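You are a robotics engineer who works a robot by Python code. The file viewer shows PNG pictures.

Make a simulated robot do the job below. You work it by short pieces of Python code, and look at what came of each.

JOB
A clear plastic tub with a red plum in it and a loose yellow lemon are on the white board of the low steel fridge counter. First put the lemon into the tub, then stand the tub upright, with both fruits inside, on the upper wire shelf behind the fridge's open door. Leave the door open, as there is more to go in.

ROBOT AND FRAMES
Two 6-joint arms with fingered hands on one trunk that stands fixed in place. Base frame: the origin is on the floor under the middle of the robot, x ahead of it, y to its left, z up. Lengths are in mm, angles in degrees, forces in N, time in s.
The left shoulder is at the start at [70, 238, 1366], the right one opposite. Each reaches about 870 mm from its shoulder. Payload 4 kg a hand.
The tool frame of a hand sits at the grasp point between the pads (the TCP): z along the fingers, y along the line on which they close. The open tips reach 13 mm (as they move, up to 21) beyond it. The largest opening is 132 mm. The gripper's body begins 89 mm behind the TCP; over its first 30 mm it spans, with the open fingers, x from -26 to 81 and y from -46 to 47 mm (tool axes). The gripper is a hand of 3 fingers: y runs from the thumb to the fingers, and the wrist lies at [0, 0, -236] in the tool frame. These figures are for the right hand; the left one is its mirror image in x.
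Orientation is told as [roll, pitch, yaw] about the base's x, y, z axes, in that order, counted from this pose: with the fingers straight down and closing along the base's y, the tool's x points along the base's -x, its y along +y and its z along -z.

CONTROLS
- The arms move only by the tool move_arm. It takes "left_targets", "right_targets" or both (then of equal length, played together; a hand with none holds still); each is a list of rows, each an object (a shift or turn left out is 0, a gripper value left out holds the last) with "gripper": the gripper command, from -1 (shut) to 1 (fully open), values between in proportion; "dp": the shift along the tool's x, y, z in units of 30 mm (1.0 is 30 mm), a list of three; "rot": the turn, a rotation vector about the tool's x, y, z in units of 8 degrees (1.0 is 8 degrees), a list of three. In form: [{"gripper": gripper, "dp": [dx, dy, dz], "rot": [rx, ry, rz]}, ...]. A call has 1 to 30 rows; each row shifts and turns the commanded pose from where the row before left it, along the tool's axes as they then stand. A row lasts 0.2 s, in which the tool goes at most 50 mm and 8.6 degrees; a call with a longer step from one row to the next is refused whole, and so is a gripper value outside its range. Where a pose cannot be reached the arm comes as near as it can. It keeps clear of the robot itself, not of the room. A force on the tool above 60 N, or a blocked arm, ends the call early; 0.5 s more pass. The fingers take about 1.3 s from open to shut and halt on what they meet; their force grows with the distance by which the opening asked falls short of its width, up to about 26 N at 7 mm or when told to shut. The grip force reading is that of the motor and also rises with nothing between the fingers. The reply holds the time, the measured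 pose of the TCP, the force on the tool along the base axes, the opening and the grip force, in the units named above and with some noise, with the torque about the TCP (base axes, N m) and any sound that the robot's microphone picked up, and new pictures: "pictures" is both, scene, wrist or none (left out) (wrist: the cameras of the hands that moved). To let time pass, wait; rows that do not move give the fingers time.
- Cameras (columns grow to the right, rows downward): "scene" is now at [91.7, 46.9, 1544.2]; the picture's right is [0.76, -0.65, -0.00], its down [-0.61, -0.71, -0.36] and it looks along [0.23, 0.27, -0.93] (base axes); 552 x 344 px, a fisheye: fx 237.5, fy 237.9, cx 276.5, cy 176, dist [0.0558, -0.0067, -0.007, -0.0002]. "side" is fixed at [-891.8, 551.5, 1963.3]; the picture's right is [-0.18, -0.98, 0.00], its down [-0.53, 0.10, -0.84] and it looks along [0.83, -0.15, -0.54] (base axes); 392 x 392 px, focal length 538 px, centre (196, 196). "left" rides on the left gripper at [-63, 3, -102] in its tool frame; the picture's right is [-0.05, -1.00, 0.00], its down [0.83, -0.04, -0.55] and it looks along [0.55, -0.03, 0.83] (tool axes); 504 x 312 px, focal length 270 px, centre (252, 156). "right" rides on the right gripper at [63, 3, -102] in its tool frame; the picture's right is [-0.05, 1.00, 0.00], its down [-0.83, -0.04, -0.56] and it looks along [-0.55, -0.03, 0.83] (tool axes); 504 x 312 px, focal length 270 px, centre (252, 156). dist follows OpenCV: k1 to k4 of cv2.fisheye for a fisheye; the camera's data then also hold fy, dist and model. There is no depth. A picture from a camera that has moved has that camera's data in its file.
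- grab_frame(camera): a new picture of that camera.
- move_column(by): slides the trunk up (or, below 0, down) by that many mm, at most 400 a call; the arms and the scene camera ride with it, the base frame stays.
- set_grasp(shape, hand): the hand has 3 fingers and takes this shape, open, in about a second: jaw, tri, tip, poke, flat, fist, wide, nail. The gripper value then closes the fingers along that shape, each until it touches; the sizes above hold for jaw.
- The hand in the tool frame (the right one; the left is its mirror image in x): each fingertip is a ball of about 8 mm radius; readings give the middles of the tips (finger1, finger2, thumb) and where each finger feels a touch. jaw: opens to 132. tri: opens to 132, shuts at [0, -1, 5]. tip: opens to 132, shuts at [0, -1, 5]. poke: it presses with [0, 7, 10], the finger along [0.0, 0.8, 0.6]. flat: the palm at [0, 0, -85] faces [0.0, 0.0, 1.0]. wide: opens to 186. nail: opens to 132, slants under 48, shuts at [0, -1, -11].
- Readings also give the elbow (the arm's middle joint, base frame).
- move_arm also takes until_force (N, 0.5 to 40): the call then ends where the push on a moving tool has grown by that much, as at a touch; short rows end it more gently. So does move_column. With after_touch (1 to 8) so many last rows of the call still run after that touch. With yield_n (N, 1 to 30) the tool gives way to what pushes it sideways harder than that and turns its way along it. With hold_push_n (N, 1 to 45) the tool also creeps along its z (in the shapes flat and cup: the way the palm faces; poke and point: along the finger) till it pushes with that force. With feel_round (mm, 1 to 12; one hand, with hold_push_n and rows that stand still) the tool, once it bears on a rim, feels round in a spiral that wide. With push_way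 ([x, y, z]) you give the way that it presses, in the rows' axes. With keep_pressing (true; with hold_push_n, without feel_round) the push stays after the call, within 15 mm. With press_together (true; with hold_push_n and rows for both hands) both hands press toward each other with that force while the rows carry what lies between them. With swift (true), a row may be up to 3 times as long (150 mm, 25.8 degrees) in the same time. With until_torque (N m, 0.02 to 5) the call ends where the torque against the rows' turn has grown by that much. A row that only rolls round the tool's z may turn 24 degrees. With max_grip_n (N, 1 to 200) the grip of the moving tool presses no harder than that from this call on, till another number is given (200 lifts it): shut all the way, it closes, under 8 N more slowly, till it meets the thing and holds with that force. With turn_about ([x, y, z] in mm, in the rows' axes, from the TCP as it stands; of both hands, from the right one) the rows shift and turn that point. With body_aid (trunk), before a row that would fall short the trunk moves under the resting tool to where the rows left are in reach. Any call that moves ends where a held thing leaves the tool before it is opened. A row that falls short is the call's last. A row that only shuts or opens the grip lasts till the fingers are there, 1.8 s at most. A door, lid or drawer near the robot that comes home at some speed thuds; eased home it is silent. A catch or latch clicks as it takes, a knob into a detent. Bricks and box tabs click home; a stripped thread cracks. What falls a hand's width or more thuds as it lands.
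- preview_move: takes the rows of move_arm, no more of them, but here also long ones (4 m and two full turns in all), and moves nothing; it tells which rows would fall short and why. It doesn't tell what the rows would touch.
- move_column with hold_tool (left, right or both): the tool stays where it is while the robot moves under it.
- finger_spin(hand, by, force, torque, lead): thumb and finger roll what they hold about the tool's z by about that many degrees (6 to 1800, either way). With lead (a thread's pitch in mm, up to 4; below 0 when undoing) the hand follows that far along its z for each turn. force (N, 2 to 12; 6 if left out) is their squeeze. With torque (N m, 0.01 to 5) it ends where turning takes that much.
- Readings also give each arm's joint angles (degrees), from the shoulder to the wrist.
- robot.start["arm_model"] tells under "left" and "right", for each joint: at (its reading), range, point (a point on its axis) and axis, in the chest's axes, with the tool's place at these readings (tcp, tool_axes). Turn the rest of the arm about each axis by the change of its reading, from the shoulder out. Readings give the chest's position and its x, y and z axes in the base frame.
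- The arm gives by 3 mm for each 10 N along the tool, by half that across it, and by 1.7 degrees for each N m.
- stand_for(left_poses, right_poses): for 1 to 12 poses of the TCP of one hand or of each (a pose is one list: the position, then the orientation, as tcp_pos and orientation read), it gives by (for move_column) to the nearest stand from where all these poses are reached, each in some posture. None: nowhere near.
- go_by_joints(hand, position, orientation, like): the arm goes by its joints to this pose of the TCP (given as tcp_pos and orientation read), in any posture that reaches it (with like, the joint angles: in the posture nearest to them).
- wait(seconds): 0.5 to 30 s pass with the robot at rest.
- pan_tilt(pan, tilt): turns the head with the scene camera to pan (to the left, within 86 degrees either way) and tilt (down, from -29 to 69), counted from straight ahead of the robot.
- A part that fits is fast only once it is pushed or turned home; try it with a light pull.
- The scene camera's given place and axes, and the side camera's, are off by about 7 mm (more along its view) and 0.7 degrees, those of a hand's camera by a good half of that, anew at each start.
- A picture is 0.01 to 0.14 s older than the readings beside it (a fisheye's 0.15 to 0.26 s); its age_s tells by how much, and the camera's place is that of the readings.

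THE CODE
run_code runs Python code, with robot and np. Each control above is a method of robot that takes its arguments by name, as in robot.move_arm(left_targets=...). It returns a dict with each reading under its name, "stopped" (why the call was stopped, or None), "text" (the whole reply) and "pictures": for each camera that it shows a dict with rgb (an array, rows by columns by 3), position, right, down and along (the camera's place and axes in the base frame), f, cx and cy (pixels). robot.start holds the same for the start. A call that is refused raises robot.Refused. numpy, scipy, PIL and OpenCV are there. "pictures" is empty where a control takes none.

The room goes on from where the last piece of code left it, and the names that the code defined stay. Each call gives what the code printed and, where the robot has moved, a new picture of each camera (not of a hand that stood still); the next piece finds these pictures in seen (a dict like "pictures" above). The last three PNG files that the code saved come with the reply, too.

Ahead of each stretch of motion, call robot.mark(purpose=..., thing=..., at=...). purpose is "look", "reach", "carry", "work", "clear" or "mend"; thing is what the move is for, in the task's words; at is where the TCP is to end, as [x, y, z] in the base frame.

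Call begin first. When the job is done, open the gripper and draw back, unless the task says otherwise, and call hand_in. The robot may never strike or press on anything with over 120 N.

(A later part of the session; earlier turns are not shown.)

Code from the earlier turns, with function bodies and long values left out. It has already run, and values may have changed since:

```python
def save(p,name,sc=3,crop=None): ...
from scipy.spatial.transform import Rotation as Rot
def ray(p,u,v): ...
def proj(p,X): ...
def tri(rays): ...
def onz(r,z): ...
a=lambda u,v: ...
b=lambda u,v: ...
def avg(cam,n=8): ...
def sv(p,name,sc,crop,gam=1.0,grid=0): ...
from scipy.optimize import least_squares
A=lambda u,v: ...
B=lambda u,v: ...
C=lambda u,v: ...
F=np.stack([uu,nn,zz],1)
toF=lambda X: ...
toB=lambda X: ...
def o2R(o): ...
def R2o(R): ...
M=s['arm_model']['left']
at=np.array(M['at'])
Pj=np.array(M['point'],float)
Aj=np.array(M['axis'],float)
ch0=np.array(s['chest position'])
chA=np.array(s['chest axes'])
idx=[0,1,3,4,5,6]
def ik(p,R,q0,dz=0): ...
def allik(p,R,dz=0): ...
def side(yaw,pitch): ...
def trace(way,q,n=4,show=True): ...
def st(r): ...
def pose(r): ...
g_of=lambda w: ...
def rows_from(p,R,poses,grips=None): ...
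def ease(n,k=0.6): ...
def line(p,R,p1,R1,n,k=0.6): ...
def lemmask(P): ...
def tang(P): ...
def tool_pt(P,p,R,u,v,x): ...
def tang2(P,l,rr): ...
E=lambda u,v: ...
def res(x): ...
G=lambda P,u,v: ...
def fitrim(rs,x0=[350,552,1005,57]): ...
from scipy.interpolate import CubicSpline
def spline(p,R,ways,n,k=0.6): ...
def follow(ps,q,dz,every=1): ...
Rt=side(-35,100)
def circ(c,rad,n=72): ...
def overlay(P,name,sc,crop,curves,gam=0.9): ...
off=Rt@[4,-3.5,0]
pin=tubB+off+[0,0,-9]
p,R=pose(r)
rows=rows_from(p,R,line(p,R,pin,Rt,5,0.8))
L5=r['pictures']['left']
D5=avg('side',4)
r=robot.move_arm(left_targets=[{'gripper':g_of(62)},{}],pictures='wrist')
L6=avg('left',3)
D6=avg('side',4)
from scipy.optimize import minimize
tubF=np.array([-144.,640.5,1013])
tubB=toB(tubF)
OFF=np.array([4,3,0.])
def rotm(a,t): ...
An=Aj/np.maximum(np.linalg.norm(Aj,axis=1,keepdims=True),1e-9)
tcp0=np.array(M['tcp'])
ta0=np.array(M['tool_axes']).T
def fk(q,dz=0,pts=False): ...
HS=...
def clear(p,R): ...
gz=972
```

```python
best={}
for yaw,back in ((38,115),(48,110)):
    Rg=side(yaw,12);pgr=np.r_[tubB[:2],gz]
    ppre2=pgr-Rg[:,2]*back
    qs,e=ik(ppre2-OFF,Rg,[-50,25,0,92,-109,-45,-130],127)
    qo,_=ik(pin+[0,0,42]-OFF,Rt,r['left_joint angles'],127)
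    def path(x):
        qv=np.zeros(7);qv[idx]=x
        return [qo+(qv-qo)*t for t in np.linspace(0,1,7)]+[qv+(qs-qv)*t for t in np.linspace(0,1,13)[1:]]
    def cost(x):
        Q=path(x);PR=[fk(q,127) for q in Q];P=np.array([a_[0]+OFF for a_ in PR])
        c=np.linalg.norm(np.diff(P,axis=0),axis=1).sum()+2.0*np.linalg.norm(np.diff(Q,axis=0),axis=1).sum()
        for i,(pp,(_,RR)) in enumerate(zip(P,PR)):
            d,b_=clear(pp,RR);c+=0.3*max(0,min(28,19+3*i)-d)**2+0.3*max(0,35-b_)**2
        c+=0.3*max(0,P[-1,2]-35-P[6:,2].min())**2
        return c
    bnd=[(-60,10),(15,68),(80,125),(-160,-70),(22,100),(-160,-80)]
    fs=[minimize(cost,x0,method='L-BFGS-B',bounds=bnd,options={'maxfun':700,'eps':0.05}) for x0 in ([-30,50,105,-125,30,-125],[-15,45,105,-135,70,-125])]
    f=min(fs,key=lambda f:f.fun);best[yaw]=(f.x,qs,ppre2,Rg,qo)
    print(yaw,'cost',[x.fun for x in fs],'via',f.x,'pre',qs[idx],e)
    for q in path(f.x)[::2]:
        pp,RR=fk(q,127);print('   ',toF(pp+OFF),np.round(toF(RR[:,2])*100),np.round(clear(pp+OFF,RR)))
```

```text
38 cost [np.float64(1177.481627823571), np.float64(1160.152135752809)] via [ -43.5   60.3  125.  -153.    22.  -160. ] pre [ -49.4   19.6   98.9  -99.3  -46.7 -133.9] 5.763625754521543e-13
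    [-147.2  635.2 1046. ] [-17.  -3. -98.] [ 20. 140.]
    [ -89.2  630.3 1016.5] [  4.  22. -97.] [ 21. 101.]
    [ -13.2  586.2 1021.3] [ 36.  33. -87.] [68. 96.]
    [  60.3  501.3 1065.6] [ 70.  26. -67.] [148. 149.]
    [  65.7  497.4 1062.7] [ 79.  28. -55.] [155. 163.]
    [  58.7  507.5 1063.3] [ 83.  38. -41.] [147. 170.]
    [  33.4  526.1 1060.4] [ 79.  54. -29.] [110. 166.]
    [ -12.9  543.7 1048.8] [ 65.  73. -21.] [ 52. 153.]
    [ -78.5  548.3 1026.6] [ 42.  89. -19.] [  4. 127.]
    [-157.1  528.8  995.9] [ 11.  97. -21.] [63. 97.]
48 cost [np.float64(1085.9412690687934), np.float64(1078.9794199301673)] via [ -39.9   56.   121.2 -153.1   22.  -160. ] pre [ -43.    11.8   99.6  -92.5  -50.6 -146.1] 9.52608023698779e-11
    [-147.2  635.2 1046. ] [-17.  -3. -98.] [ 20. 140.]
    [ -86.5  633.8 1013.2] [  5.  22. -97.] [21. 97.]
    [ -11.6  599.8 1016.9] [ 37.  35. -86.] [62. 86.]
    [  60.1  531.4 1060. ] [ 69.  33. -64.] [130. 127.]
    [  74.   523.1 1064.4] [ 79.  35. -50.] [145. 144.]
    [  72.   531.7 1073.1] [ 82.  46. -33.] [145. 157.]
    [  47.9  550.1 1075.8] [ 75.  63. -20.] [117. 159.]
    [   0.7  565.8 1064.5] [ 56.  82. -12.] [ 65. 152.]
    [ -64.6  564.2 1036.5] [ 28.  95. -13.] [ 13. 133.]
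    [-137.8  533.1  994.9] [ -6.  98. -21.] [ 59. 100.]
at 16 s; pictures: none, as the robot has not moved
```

```python
def full(x):
    q=np.zeros(7);q[idx]=x;return q
yaw=50;Rg=side(yaw,12);pgr=np.r_[tubB[:2],gz]
qg,e=ik(pgr-OFF,Rg,[-30,20,0,85,-82,-48,-146],127)
pB=pgr-Rg[:,2]*118
qB,e=ik(pB-OFF,Rg,qg,127);print(qg,qB,toF(pB))
def path2(x):
    q1,qA=full(x[:6]),full(x[6:])
    cs=CubicSpline([0,.5,1],[qo,q1,qA],bc_type='natural')
    return [cs(t) for t in np.linspace(0,1,9)]+[qA+(qB-qA)*t for t in np.linspace(0,1,9)[1:]]
def cost(x):
    Q=path2(x);PR=[fk(q,127) for q in Q];P=np.array([a_[0]+OFF for a_ in PR])
    c=np.linalg.norm(np.diff(P,axis=0),axis=1).sum()+1.0*np.linalg.norm(np.diff(Q,axis=0),axis=1).sum()
    c+=0.01*(np.diff(P[:9],2,axis=0)**2).sum()
    for i,(pp,(_,RR)) in enumerate(zip(P,PR)):
        d,b_=clear(pp,RR);c+=0.4*max(0,min(27,19+3*i)-d)**2+0.3*max(0,35-b_)**2
    c+=0.3*max(0,P[-1,2]-30-P[8:,2].min())**2
    return c
bnd=[(-60,10),(15,68),(80,128),(-160,-70),(30,100),(-160,-80),(-60,10),(5,68),(80,128),(-155,-70),(12,60),(-160,-80)]
fs=[minimize(cost,x0,method='L-BFGS-B',bounds=bnd,options={'maxfun':2200,'eps':0.02}) for x0 in ([-35,62,115,-140,50,-125,-55,40,115,-120,12,-135],)]
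f=fs[0];print(f.fun,f.x)
for q in path2(f.x):
    pp,RR=fk(q,127);print('   ',toF(pp+OFF),np.round(toF(RR[:,2])*100),np.round(clear(pp+OFF,RR)),np.round(q[idx]))
```

```text
[ -28.6   21.1    0.    85.3  -81.9  -48.5 -146.4] [ -42.6    9.2    0.   100.4  -92.8  -51.7 -148. ] [-133.3  525.6  996.5]
752.1981724507369 [ -35.7   66.1  118.3 -134.7   54.6 -131.   -47.3   25.   112.5 -137.8
   12.  -138.5]
    [-147.2  635.2 1046. ] [-17.  -3. -98.] [ 20. 140.] [ -12.   63.   95. -122.   89. -120.]
    [-133.1  631.1 1043.9] [-15.  10. -98.] [ 24. 138.] [ -19.   67.  103. -126.   81. -123.]
    [-108.7  613.2 1038.1] [ -7.  18. -98.] [ 24. 132.] [ -25.   69.  109. -129.   73. -126.]
    [ -78.7  581.7 1026.9] [  5.  20. -98.] [ 27. 131.] [ -31.   69.  115. -132.   64. -128.]
    [ -47.5  542.2 1012.4] [ 21.  18. -96.] [ 57. 126.] [ -36.   66.  118. -135.   55. -131.]
    [-18.2 503.7 997.4] [ 38.  15. -91.] [ 87. 113.] [ -40.   59.  119. -136.   45. -133.]
    [  6.5 472.9 984.8] [ 54.  16. -83.] [105. 109.] [ -43.   50.  118. -137.   34. -135.]
    [ 23.3 450.5 974.6] [ 66.  25. -71.] [119. 109.] [ -45.   38.  116. -138.   23. -137.]
    [ 29.8 432.7 965.9] [ 70.  39. -60.] [131. 113.] [ -47.   25.  113. -138.   12. -139.]
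    [ 35.4 450.9 980.8] [ 72.  48. -51.] [119. 113.] [ -47.   23.  111. -132.    4. -140.]
    [ 32.3 471.1 994.3] [ 70.  59. -41.] [102. 114.] [ -46.   21.  109. -127.   -4. -141.]
    [  20.6  491.3 1005.1] [ 64.  69. -33.] [ 81. 115.] [ -46.   19.  108. -121.  -12. -142.]
    [   0.8  509.6 1012.2] [ 54.  80. -27.] [ 54. 116.] [ -45.   17.  106. -115.  -20. -143.]
    [ -26.2  523.9 1014.9] [ 42.  88. -23.] [ 30. 114.] [ -44.   15.  105. -110.  -28. -144.]
    [ -58.8  532.3 1013. ] [ 26.  94. -20.] [ 20. 110.] [ -44.   13.  103. -104.  -36. -146.]
    [ -95.2  533.2 1006.6] [  9.  98. -20.] [ 30. 106.] [ -43.   11.  102.  -98.  -44. -147.]
    [-133.3  525.6  996.5] [ -9.  97. -21.] [ 65. 107.] [ -43.    9.  100.  -93.  -52. -148.]
at 16 s; pictures: none, as the robot has not moved
```

```python
yaw=30;Rg=side(yaw,12)
qg,e=ik(pgr-OFF,Rg,[-30,20,0,85,-100,-40,-126],127)
pB=pgr-Rg[:,2]*125+[0,0,-5]
qB,e=ik(pB-OFF,Rg,qg,127);print(qg,qB,toF(pB))
bnd=[(-62,10),(15,72),(80,128),(-158,-70),(30,100),(-160,-80),(-62,10),(5,68),(80,128),(-155,-70),(12,60),(-160,-80)]
f=minimize(cost,[-38,68,118,-138,55,-122,-60,42,113,-125,12,-122],method='L-BFGS-B',bounds=bnd,options={'maxfun':3000,'eps':0.02})
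print(f.fun,f.x);xopt=f.x
for q in path2(f.x):
    pp,RR=fk(q,127);print('   ',toF(pp+OFF),np.round(toF(RR[:,2])*100),np.round(clear(pp+OFF,RR)),np.round(q[idx]),'elbow',fk(q,127,True)[3])
```

```text
[ -35.4   30.3    0.    82.6 -103.1  -36.9 -121.7] [ -53.4   25.2    0.    95.7 -108.5  -45.8 -121. ] [-175.   522.2  993. ]
680.3993549968441 [ -38.    67.5  120.3 -146.5   60.  -122.1  -52.8   36.4  114.4 -155.
   12.  -114.4]
    [-147.2  635.2 1046. ] [-17.  -3. -98.] [ 20. 140.] [ -12.   63.   95. -122.   89. -120.] elbow [  68.   524.  1346.6]
    [-145.4  633.  1045.2] [-20.  12. -97.] [ 22. 137.] [ -19.   67.  103. -129.   83. -121.] elbow [  55.1  531.2 1362.5]
    [-130.2  620.1 1041.6] [-17.  24. -96.] [ 26. 130.] [ -26.   69.  111. -136.   76. -122.] elbow [  44.9  536.  1375.5]
    [-106.3  594.9 1031.8] [ -7.  30. -95.] [ 26. 125.] [ -33.   69.  117. -142.   69. -122.] elbow [  33.8  537.2 1381.5]
    [ -79.5  560.4 1016.3] [  8.  30. -95.] [ 27. 127.] [ -38.   68.  120. -147.   60. -122.] elbow [  17.2  533.3 1377.8]
    [-54.9 523.3 997.7] [ 24.  27. -93.] [ 51. 118.] [ -43.   63.  121. -150.   50. -121.] elbow [  -8.7  521.8 1364. ]
    [-35.1 489.2 980.7] [ 40.  25. -88.] [ 70. 104.] [ -46.   55.  120. -152.   38. -119.] elbow [ -42.7  500.5 1345.2]
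    [-22.4 460.4 968.2] [ 54.  27. -80.] [ 86. 101.] [ -50.   46.  118. -154.   25. -117.] elbow [ -80.9  468.6 1326.7]
    [-18.6 435.7 961.4] [ 64.  35. -69.] [101. 107.] [ -53.   36.  114. -155.   12. -114.] elbow [-118.4  427.3 1312.9]
    [-15.8 441.5 966.6] [ 68.  39. -62.] [ 95. 105.] [ -53.   35.  112. -149.    5. -115.] elbow [-122.3  420.9 1310.4]
    [-18.6 451.6 972.8] [ 70.  45. -55.] [ 85. 102.] [ -53.   34.  110. -143.   -2. -116.] elbow [-126.1  414.5 1308. ]
    [-27.7 464.8 979. ] [ 70.  53. -48.] [70. 99.] [ -53.   32.  107. -138.  -10. -117.] elbow [-129.7  407.9 1305.7]
    [-43.7 479.8 984.5] [ 67.  62. -41.] [50. 95.] [ -53.   31.  105. -132.  -17. -118.] elbow [-133.2  401.2 1303.5]
    [-66.8 494.8 988.8] [ 60.  72. -35.] [29. 93.] [ -53.   29.  103. -126.  -24. -119.] elbow [-136.6  394.5 1301.4]
    [-96.9 508.1 991.6] [ 51.  81. -29.] [20. 91.] [ -53.   28.  100. -120.  -31. -119.] elbow [-139.8  387.6 1299.4]
    [-133.3  517.8  992.9] [ 39.  89. -25.] [35. 91.] [ -53.   27.   98. -114.  -39. -120.] elbow [-142.9  380.7 1297.5]
    [-175.   522.2  993. ] [ 25.  95. -21.] [71. 93.] [ -53.   25.   96. -109.  -46. -121.] elbow [-145.9  373.6 1295.8]
at 16 s; pictures: none, as the robot has not moved
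```

```python
pB=pgr-Rg[:,2]*135+[0,0,-8]
qB,e=ik(pB-OFF,Rg,qg,127)
qo,_=ik(pin+[1,1,46]-OFF,Rt,r['left_joint angles'],127)
xx=np.array([-38,66,120,-144,60,-122,-56,38,114,-144,14,-118.])
for q in path2(xx):
    pp,RR=fk(q,127);print('   ',toF(pp+OFF),np.round(toF(RR[:,2])*100),np.round(clear(pp+OFF,RR)),np.round(q[idx]))
q1,qA=full(xx[:6]),full(xx[6:])
cs=CubicSpline([0,.5,1],[qo,q1,qA],bc_type='natural')
p,R=pose(r)
p0=pin.copy()+[0,0,1.5]   # commanded pose: the rim pushes the hand up a little
ps=[(p0+[0.5,0.5,10],Rt),(p0+[1,1,28],Rt)]
for t in (0.0,0.09,0.18,0.27,0.36,0.45,0.54,0.63,0.72,0.81,0.91,1.0):
    pp,RR=fk(cs(t),127);ps.append((pp+OFF,RR))
gr=[g_of(w) for w in (54,54,60,78,96,114,132)]+[None]*7
rows=rows_from(p0,Rt,ps,gr)
print([(round(np.linalg.norm(x['dp'])*30),round(np.linalg.norm(x['rot'])*8,1)) for x in rows])
print(robot.preview_move(left_targets=rows)['text'])
```

```text
[-147.3  636.6 1050. ] [-17.  -3. -98.] [ 24. 144.] [ -12.   64.   95. -122.   89. -120.]
    [-141.8  630.8 1044.8] [-19.  11. -98.] [ 24. 137.] [ -19.   66.  103. -129.   83. -121.]
    [-125.4  614.5 1037.8] [-15.  22. -96.] [ 23. 129.] [ -26.   68.  111. -135.   76. -121.]
    [-102.3  585.7 1025.9] [ -5.  27. -96.] [ 18. 126.] [ -32.   68.  116. -140.   69. -122.]
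    [ -78.5  547.1 1008.8] [  9.  26. -96.] [ 22. 125.] [ -38.   66.  120. -144.   60. -122.]
    [-58.4 504.8 988.5] [ 24.  21. -95.] [ 51. 105.] [ -43.   61.  121. -146.   50. -122.]
    [-44.5 465.4 969.4] [ 38.  17. -91.] [75. 95.] [ -48.   55.  120. -146.   39. -121.]
    [-38.8 432.7 954.2] [ 51.  19. -84.] [ 95. 100.] [ -52.   47.  117. -145.   27. -119.]
    [-43.9 406.9 943.8] [ 60.  26. -75.] [113. 115.] [ -56.   38.  114. -144.   14. -118.]
    [-39.5 419.6 949.9] [ 65.  33. -68.] [103. 108.] [ -56.   36.  112. -140.    6. -118.]
    [-40.7 435.  956.9] [ 67.  42. -61.] [ 89. 101.] [ -56.   35.  109. -136.   -1. -119.]
    [-48.1 451.9 964.1] [ 67.  51. -53.] [72. 94.] [ -55.   33.  107. -131.   -9. -119.]
    [-62.1 469.2 971.1] [ 64.  62. -46.] [51. 90.] [ -55.   31.  105. -127.  -16. -119.]
    [-82.5 485.3 977.5] [ 58.  72. -39.] [35. 87.] [ -55.   29.  103. -123.  -24. -119.]
    [-109.1  498.9  983.1] [ 49.  81. -33.] [32. 88.] [ -55.   28.  100. -119.  -31. -120.]
    [-141.1  508.4  987.9] [ 38.  89. -27.] [48. 91.] [ -54.   26.   98. -114.  -39. -120.]
    [-177.5  512.8  992.1] [ 25.  95. -21.] [79. 96.] [ -54.   24.   96. -110.  -46. -120.]
[(10, np.float64(0.0)), (18, np.float64(0.0)), (16, np.float64(0.0)), (6, np.float64(9.1)), (13, np.float64(8.8)), (21, np.float64(8.0)), (28, np.float64(7.0)), (34, np.float64(6.2)), (37, np.float64(6.1)), (37, np.float64(7.1)), (34, np.float64(8.4)), (29, np.float64(9.6)), (26, np.float64(11.7)), (20, np.float64(11.0))]
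every row is in reach
left fingertips at the last pose, as now bent (base frame): [[290.0, 341.0, 951.0], [277.0, 355.0, 936.0], [242.0, 284.0, 931.0]]
at 16 s; pictures: scene, side
```

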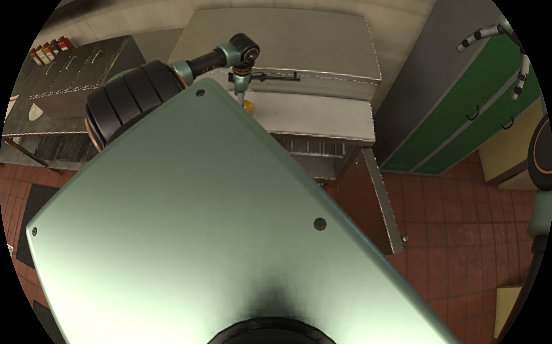

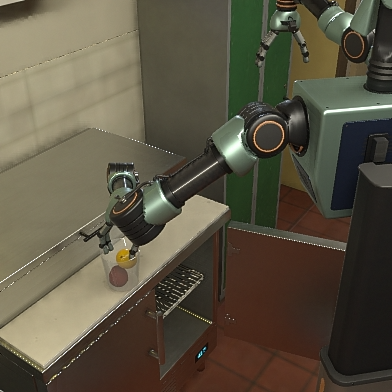

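```python
for xA in ([-54,44,114,-148,14,-118.],[-53,40,115,-150,14,-116.],[-56,46,116,-146,14,-118.],[-58,50,116,-140,14,-118.]):
    xx=np.r_[[-37,68,120,-144,60,-122],xA]
    Q=path2(xx);PR=[fk(q,127) for q in Q];P=np.array([a_[0]+OFF for a_ in PR])
    print(xA,toF(P[8]),'len',np.linalg.norm(np.diff(P,axis=0),axis=1).sum().round(),[int(clear(pp,a_[1])[0]) for pp,a_ in zip(P,PR)],P[8:,2].min().round())
```

```text
[-54, 44, 114, -148, 14, -118.0] [-38.4 440.1 955.6] len 443.0 [24, 23, 27, 28, 30, 50, 66, 78, 87, 82, 73, 59, 42, 24, 21, 41, 78] 956.0
[-53, 40, 115, -150, 14, -116.0] [-22.1 436.3 961.9] len 456.0 [24, 23, 26, 28, 30, 52, 70, 85, 97, 92, 82, 67, 48, 29, 23, 41, 78] 962.0
[-56, 46, 116, -146, 14, -118.0] [-37.7 426.4 962.3] len 461.0 [24, 22, 26, 28, 30, 52, 71, 87, 99, 91, 79, 63, 44, 26, 22, 41, 78] 962.0
[-58, 50, 116, -140, 14, -118.0] [-50.8 417.7 959.4] len 469.0 [24, 22, 24, 29, 30, 51, 70, 87, 100, 90, 77, 59, 40, 23, 22, 42, 78] 959.0
at 16 s; pictures: none, as the robot has not moved
```

```python
xx=np.r_[[-37,68,120,-144,60,-122],[-54,40,115,-148,14,-117.]]
q1,qA=full(xx[:6]),full(xx[6:])
cs=CubicSpline([0,.5,1],[qo,q1,qA],bc_type='natural')
dense=[fk(cs(t),127) for t in np.linspace(0,1,301)];dense=[(a_+OFF,b_) for a_,b_ in dense]
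def resample(dense,dmax=38,amax=8.0):
    c=[0]
    for (a0,R0_),(a1,R1_) in zip(dense[:-1],dense[1:]):
        c.append(c[-1]+max(np.linalg.norm(a1-a0)/dmax,np.degrees(Rot.from_matrix(R0_.T@R1_).magnitude())/amax))
    c=np.array(c);n=int(np.ceil(c[-1]))
    return [dense[int(np.argmin(abs(c-x)))] for x in np.linspace(0,c[-1],n+1)[1:]]
ps=[(p0+[0.5,0.5,10],Rt),(p0+[1,1,28],Rt),dense[0]]+resample(dense)
ws=[54,54,60,78,96,114,132];gr=[g_of(w) for w in ws]+[None]*(len(ps)-len(ws))
rows=rows_from(p0,Rt,ps,gr)
print([(round(np.linalg.norm(x['dp'])*30),float(round(np.linalg.norm(x['rot'])*8,1))) for x in rows])
pv=robot.preview_move(left_targets=rows)['text'];print(pv)
if pv.startswith('every row'):
    robot.mark(purpose='clear',thing='lemon',at=[float(x) for x in dense[0][0]])
    robot.mark(purpose='reach',thing='tub',at=[float(x) for x in pgr])
    r=robot.move_arm(left_targets=rows,pictures='wrist');st(r)
```

```text
[(10, 0.0), (18, 0.0), (16, 0.0), (2, 8.0), (7, 7.8), (15, 7.9), (25, 8.0), (37, 7.8), (38, 6.6), (37, 7.2), (32, 7.9), (25, 7.9), (20, 8.1), (16, 8.1), (14, 7.8)]
every row is in reach
left fingertips at the last pose, as now bent (base frame): [[317.0, 342.0, 969.0], [306.0, 357.0, 954.0], [267.0, 288.0, 942.0]]
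t 19.3 stop None tcp [287.6, 321.9, 955.8] F [-26.5 430.8 955.8] o [18.6, -40.0, -48.2] f [0.1, 0.2, 0.2] tq [-0.02, 0.02, -0.04] w 131.5 gf 0.1
  q [-53.2, 39.5, 0.0, 114.3, -146.9, 14.0, -118.7] chest [4.7, 1.9, 1493.3] tips [[-11.8, 74.2, 4.7], [12.2, 74.2, 5.0], [-0.3, -75.7, 4.3]]
at 19 s; pictures: scene, left, side
```

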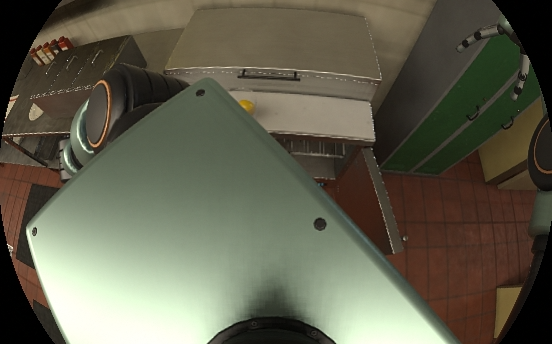

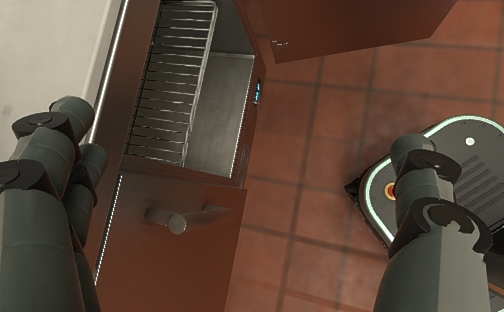

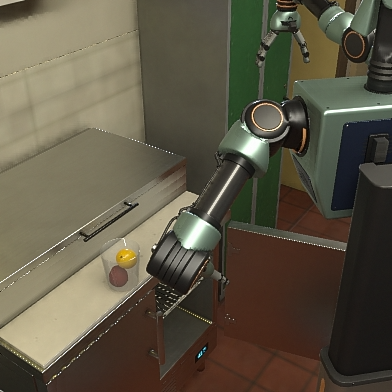

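```python
L7=avg('left',8);D7=avg('side',6)
sv(L7,'a.png',5,(90,0,330,260),0.65,20)
r=robot.go_by_joints(hand='left',position=[float(x) for x in pB],orientation=[float(x) for x in R2o(Rg)],like=[float(x) for x in qB]);st(r)
L8=avg('left',6);D8=avg('side',6)
overlay(L8,'b.png',3,(0,0,504,312),[circ(tubB,56.5),circ(tubB-[0,0,123],45)])
```

```text
t 21.9 stop None tcp [240.6, 487.2, 992.5] F [-177.1  513.7  992.5] o [-0.7, -78.2, 30.6] f [-0.6, 0.8, 0.3] tq [0.0, 0.06, 0.02] w 131.5 gf 0.1
  q [-54.1, 24.5, 0.0, 95.6, -110.1, -46.3, -119.8] chest [2.9, 1.6, 1493.0] tips [[-11.8, 74.2, 4.7], [12.2, 74.2, 5.0], [-0.4, -74.9, 3.4]]
at 22 s; pictures: scene, left, side, a.png, b.png
```

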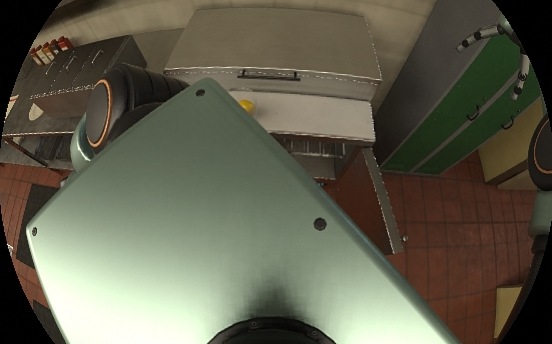

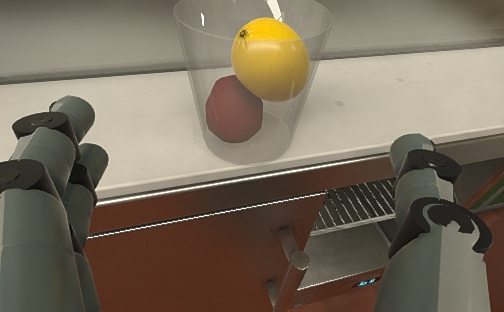

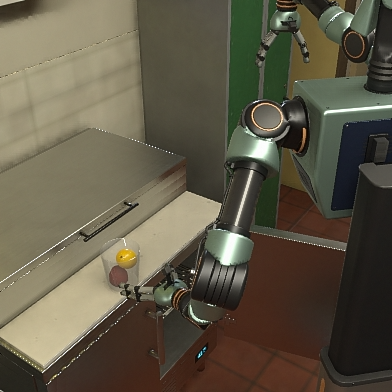

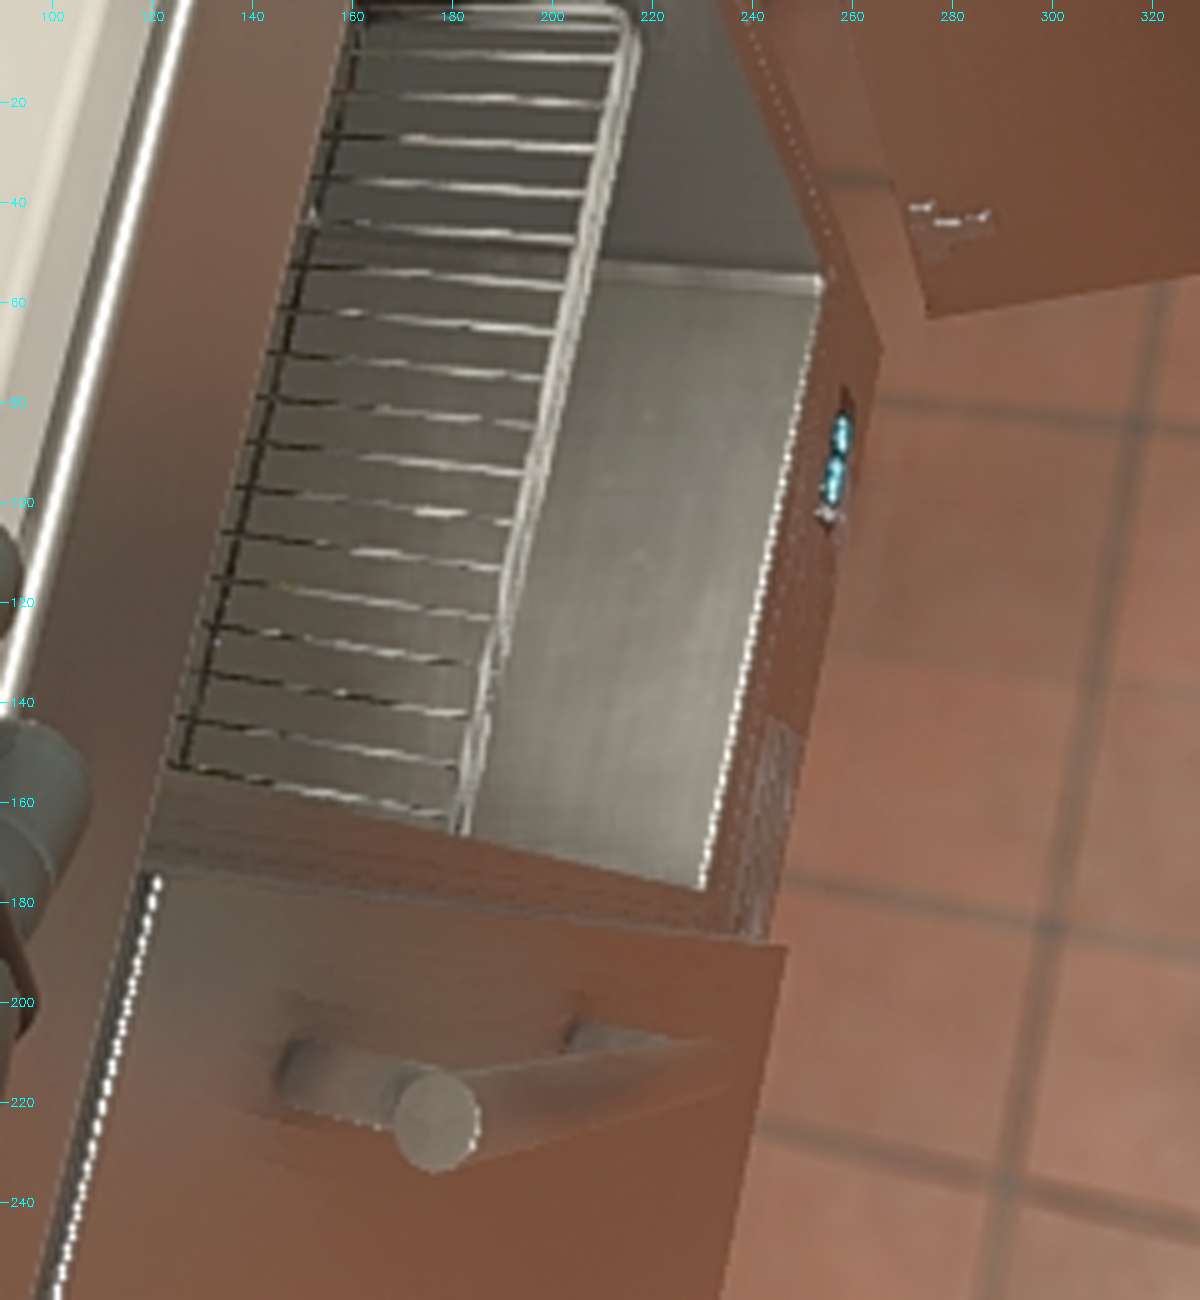

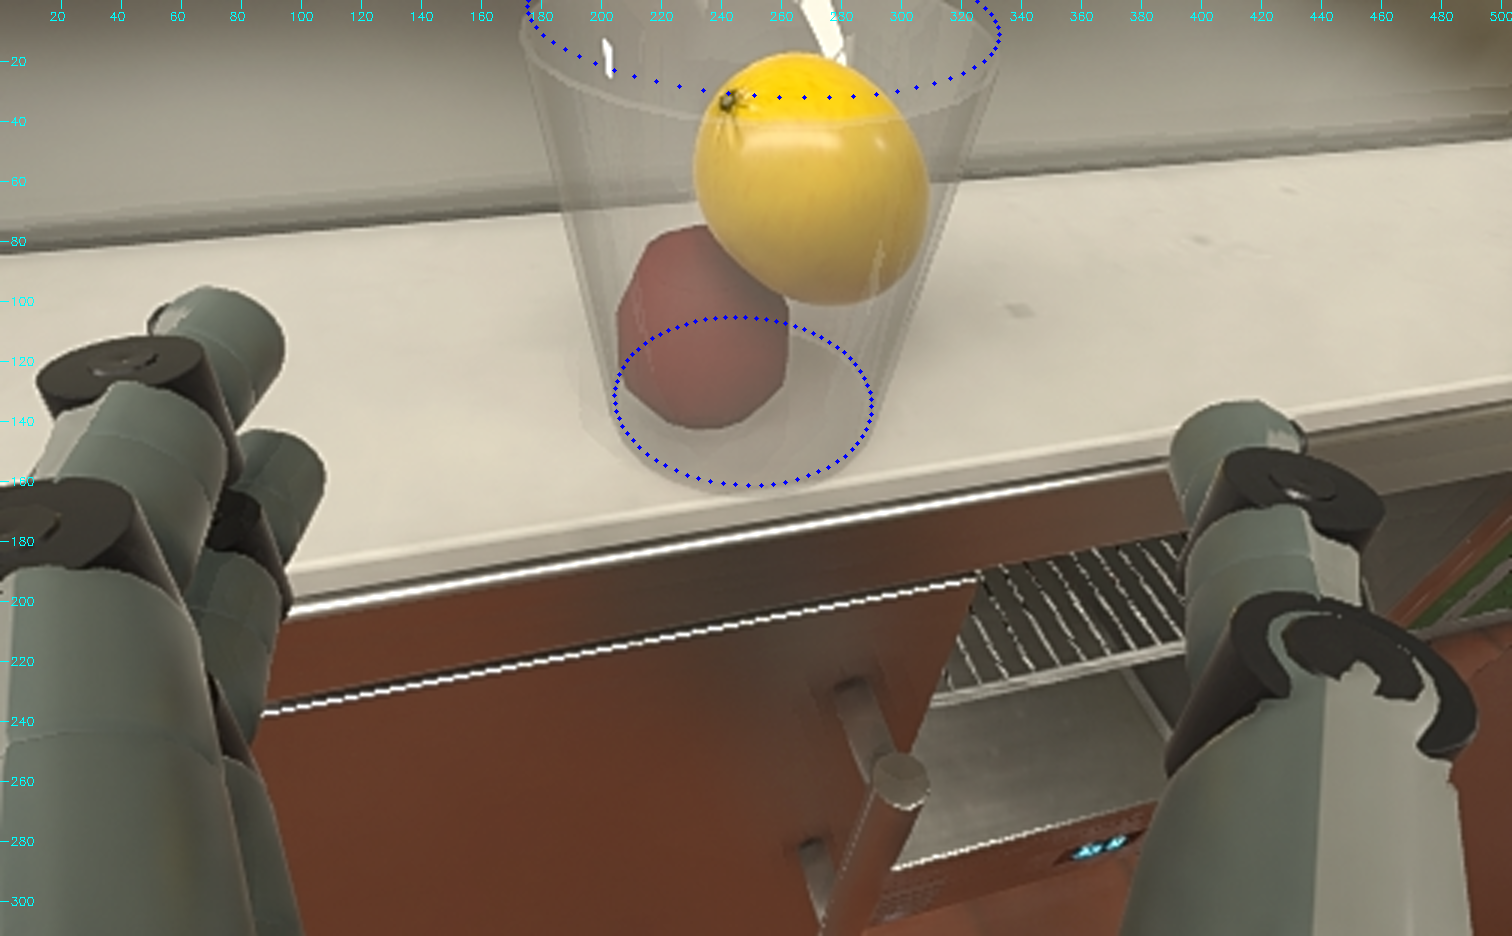

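```python
rim8=[G(L8,*q) for q in [(520,30),(535,62),(580,92),(650,112),(720,122),(800,124),(880,115),(950,92),(990,62),(1002,35)]]
f=least_squares(lambda x:[np.hypot(*(onz(q,x[2])[:2]-x[:2]))-56.5 for q in rim8],[350,552,1010]);print('rim',toF(f.x),f.fun)
bot8=[G(L8,*q) for q in [(610,410),(630,450),(680,482),(750,493),(810,485),(855,460),(878,420)]]
f2=least_squares(lambda x:[np.hypot(*(onz(q,x[0])[:2]-f.x[:2]))-x[1] for q in bot8],[888,45]);print('bottom',f2.x,f2.fun)
H=lambda u,v:ray(L7,90+(u+.5)/5-.5,(v+.5)/5-.5)
for nm,rs in {'handle top':[H(437,1122),G(L8,901,781)],'left door top corner':[H(157,878),G(L8,976,579)],'display':[H(836,462),G(L8,1100,848)],
  'shelf corner':[H(628,14),a(850,579)],'floor corner':[H(822,280),a(803,706)],'shelf corner side':[H(628,14),b(815,503)],'display3':[H(836,462),a(717,737)],'handle side':[H(437,1122),C(207,790)]}.items():
    X,e=tri(rs);print(nm,toF(X),e)
# shelf front rail as a line along U: intersect the planes through it seen from both hand views
def lineNZ(sets):
    def res(x):
        out=[]
        for o,d in sets:
            o=toF(o);d=toF(d);v=d[1:]/np.linalg.norm(d[1:]);out.append(v[0]*(x[1]-o[2])-v[1]*(x[0]-o[1]))
        return out
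    f=least_squares(res,[680,540]);return f.x,f.fun
print('rail',lineNZ([H(622,40),H(455,820),G(L8,945,690),G(L8,1180,645),a(480,545),a(845,572)]))
for z in (540,548):
    print(z,'wires',[toF(onz(H(*q),z))[:2] for q in [(612,57),(565,287),(500,568),(452,818),(345,80),(185,755)]])
for N_ in (640,645):
    def onN(rr,N_): o,d=toF(rr[0]),toF(rr[1]);return o+d*(N_-o[1])/d[1]
    print(N_,'left jamb',onN(H(703,888),N_),onN(H(170,767),N_),'right jamb',onN(H(822,280),N_),onN(H(715,0),N_))
print('slab underside edge',onN(H(165,767),592),onN(H(345,20),592))
```

```text
rim [-148.4  631.6 1011.8] [-2.2 -0.4  1.5  1.5  1.1  0.3 -1.1 -2.5 -1.4  2.7]
bottom [897.1  45.6] [-2.6 -1.6 -0.5 -0.2  1.2  1.8  1.9]
handle top [-105.4  536.6  788. ] [2.4, 2.4]
left door top corner [-62.9 587.9 831. ] [2.2, 2.2]
display [243.3 622.3 256.8] [2.4, 2.4]
shelf corner [352.1 689.4 523.7] [5.3, 5.3]
floor corner [370.5 661.8 246.4] [0.5, 0.5]
shelf corner side [362.4 693.4 515.5] [6.5, 6.5]
display3 [284.1 655.4 141.5] [1.0, 1.0]
handle side [-105.5  537.2  779.7] [5.4, 5.4]
rail (array([677.7, 546.6]), array([-4.8, -0.4, -0.8,  2.6,  3.2,  0.2]))
540 wires [array([321.1, 689.7]), array([209.6, 687. ]), array([ 78.2, 687.4]), array([-33.3, 683.2]), array([302.7, 824. ]), array([-28.6, 819.9])]
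548 wires [array([315.6, 685.4]), array([205.7, 682.7]), array([ 76.4, 683.1]), array([-33.4, 679. ]), array([297.5, 817.7]), array([-28.8, 813.6])]
640 left jamb [-40.5 640.  301.7] [-39.1 640.  773.3] right jamb [335.4 640.  316.9] [341.2 640.  553.4]
645 left jamb [-40.4 645.  285.5] [-39. 645. 767.] right jamb [343.3 645.  301. ] [349.2 645.  542.5]
slab underside edge [-40.2 592.  834.9] [122.9 592.  836.8]
at 22 s; pictures: none, as the robot has not moved
```

```python
pgr=toB([-145,638,972])
p,R=pose(r)
rows=rows_from(p,R,line(p,R,pgr,Rg,7,0.8))
print(robot.preview_move(left_targets=rows)['text'])
robot.mark(purpose='reach',thing='tub',at=[float(x) for x in pgr])
r=robot.move_arm(left_targets=rows,pictures='wrist');st(r);print(r.get('left_touch'))
L9=avg('left',4);D9=avg('side',4)
overlay(L9,'a.png',3,(0,0,504,312),[circ(tubB,56.5),circ(tubB-[0,0,123],45),circ(np.r_[tubB[:2],972],52.7)])
sv(D9,'b.png',8,(80,210,210,330),0.8,10);
```

```text
every row is in reach
left fingertips at the last pose, as now bent (base frame): [[320.0, 619.0, 982.0], [315.0, 617.0, 959.0], [391.0, 489.0, 970.0]]
t 23.8 stop None tcp [349.8, 550.8, 969.8] F [-145.5  636.1  969.8] o [0.6, -77.5, 29.7] f [0.2, 0.2, 0.2] tq [-0.01, 0.0, 0.02] w 131.5 gf 0.1
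  q [-35.9, 30.1, 0.0, 83.0, -102.4, -37.0, -122.5] chest [2.6, 3.2, 1492.5] tips [[-11.8, 74.2, 4.7], [12.2, 74.2, 5.0], [-0.4, -74.9, 3.4]]
None
at 24 s; pictures: scene, left, side, a.png, b.png
```

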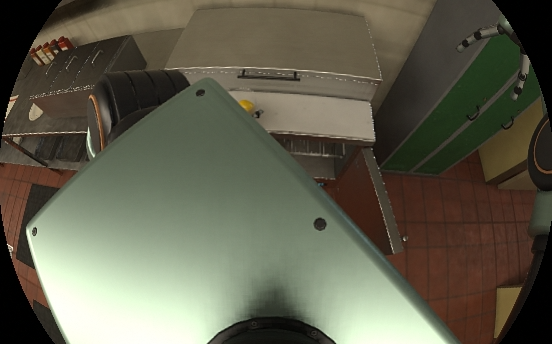

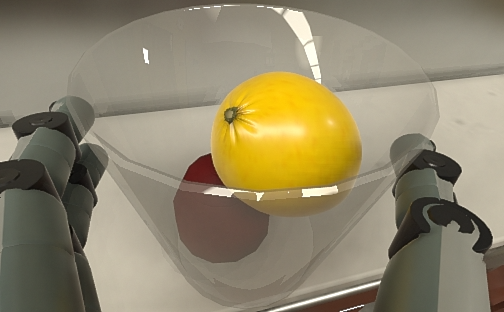

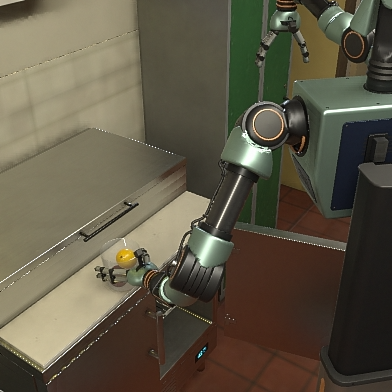

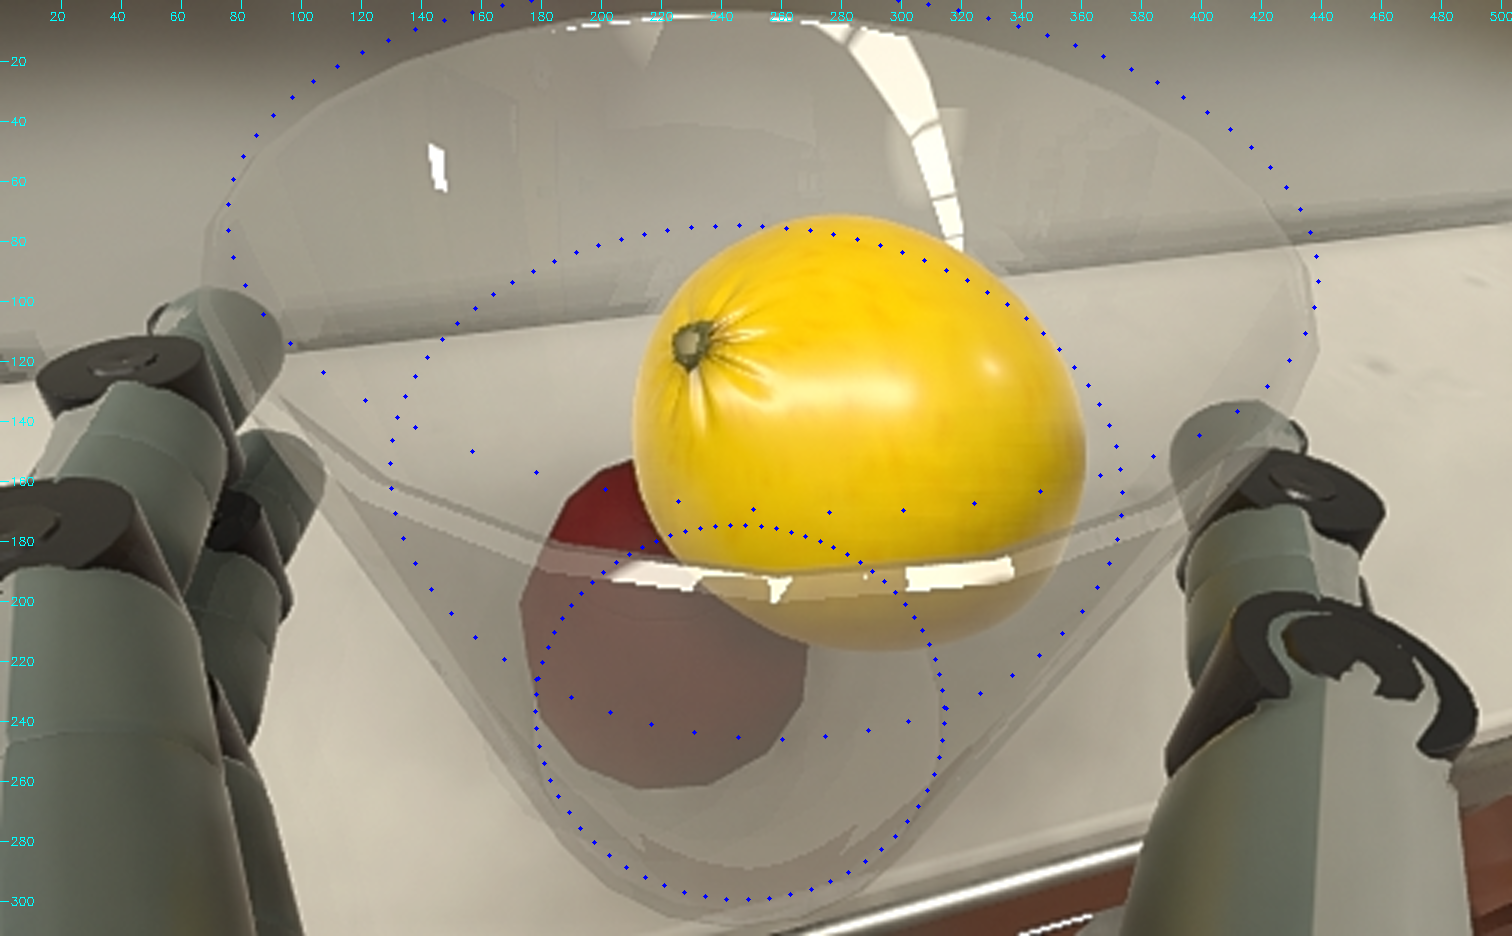

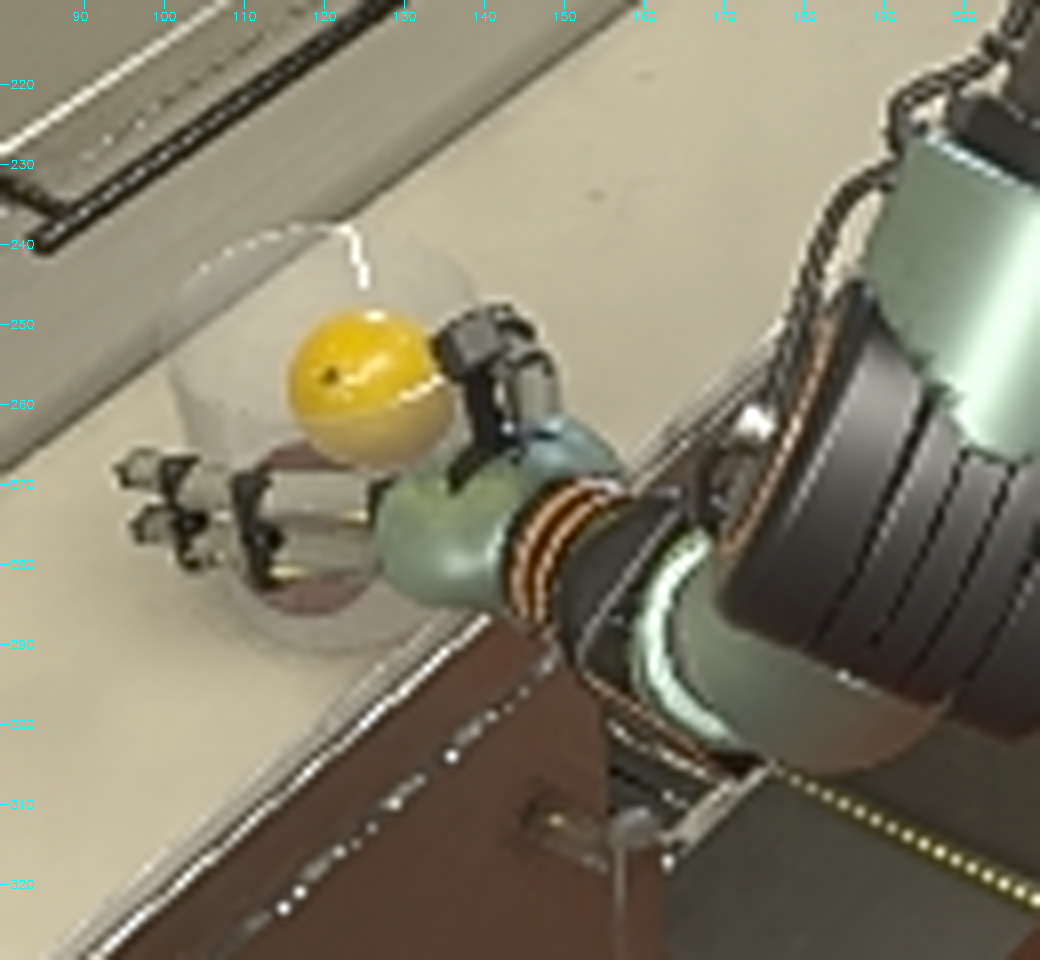

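```python
rim9=[G(L9,*q) for q in [(202,270),(215,200),(280,130),(400,62),(560,20),(720,10),(900,28),(1100,90),(1250,185),(1310,280),(1318,350),(1270,450),(1150,520),(980,582),(800,602),(620,585),(400,500),(250,385)]]
f=fitrim(rim9,[350,552,1010,57]);print(toF(f.x[:3]),f.x[3],f.fun)
f=least_squares(lambda x:[np.hypot(*(onz(q,x[2])[:2]-x[:2]))-56.5 for q in rim9],[350,552,1010]);print('rim',toF(f.x))
p,R=pose(r);print('axis at grip height in tool frame',R.T@(np.r_[f.x[:2],p[2]]-p))
r=robot.move_arm(left_targets=[{'gripper':-1}],max_grip_n=13,pictures='wrist');st(r);print(r.get('left_touch'))
L10=avg('left',4);D10=avg('side',4)
overlay(L10,'a.png',3,(0,0,504,312),[circ(f.x,56.5)])
sv(D10,'b.png',8,(80,210,210,330),0.8,10);
```

```text
[-170.4  552.9 1053.2] 0.00014923933306228368 [ 0.  0.  0.  0.  0.  0. -0. -0.  0.  0.  0.  0. -0.  0.  0.  0. -0. -0.]
rim [-146.3  635.9 1010.5]
axis at grip height in tool frame [ 0.1  0.8 -0.3]
t 25.7 stop None tcp [349.4, 551.0, 969.5] F [-145.9  635.9  969.5] o [0.7, -77.5, 29.6] f [0.3, -0.3, -0.5] tq [0.03, 0.0, -0.03] w 98.3 gf 12.8
  q [-35.9, 30.1, 0.0, 82.9, -102.5, -37.0, -122.4] chest [2.5, 3.1, 1492.5] tips [[-11.5, 55.7, 5.5], [12.4, 54.6, 6.0], [-0.1, -59.9, 5.0]]
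[[-12.1, 49.7, 5.0], [10.8, 48.5, 5.5], [-0.6, -52.5, 3.9]]
at 26 s; pictures: scene, left, side, a.png, b.png
```

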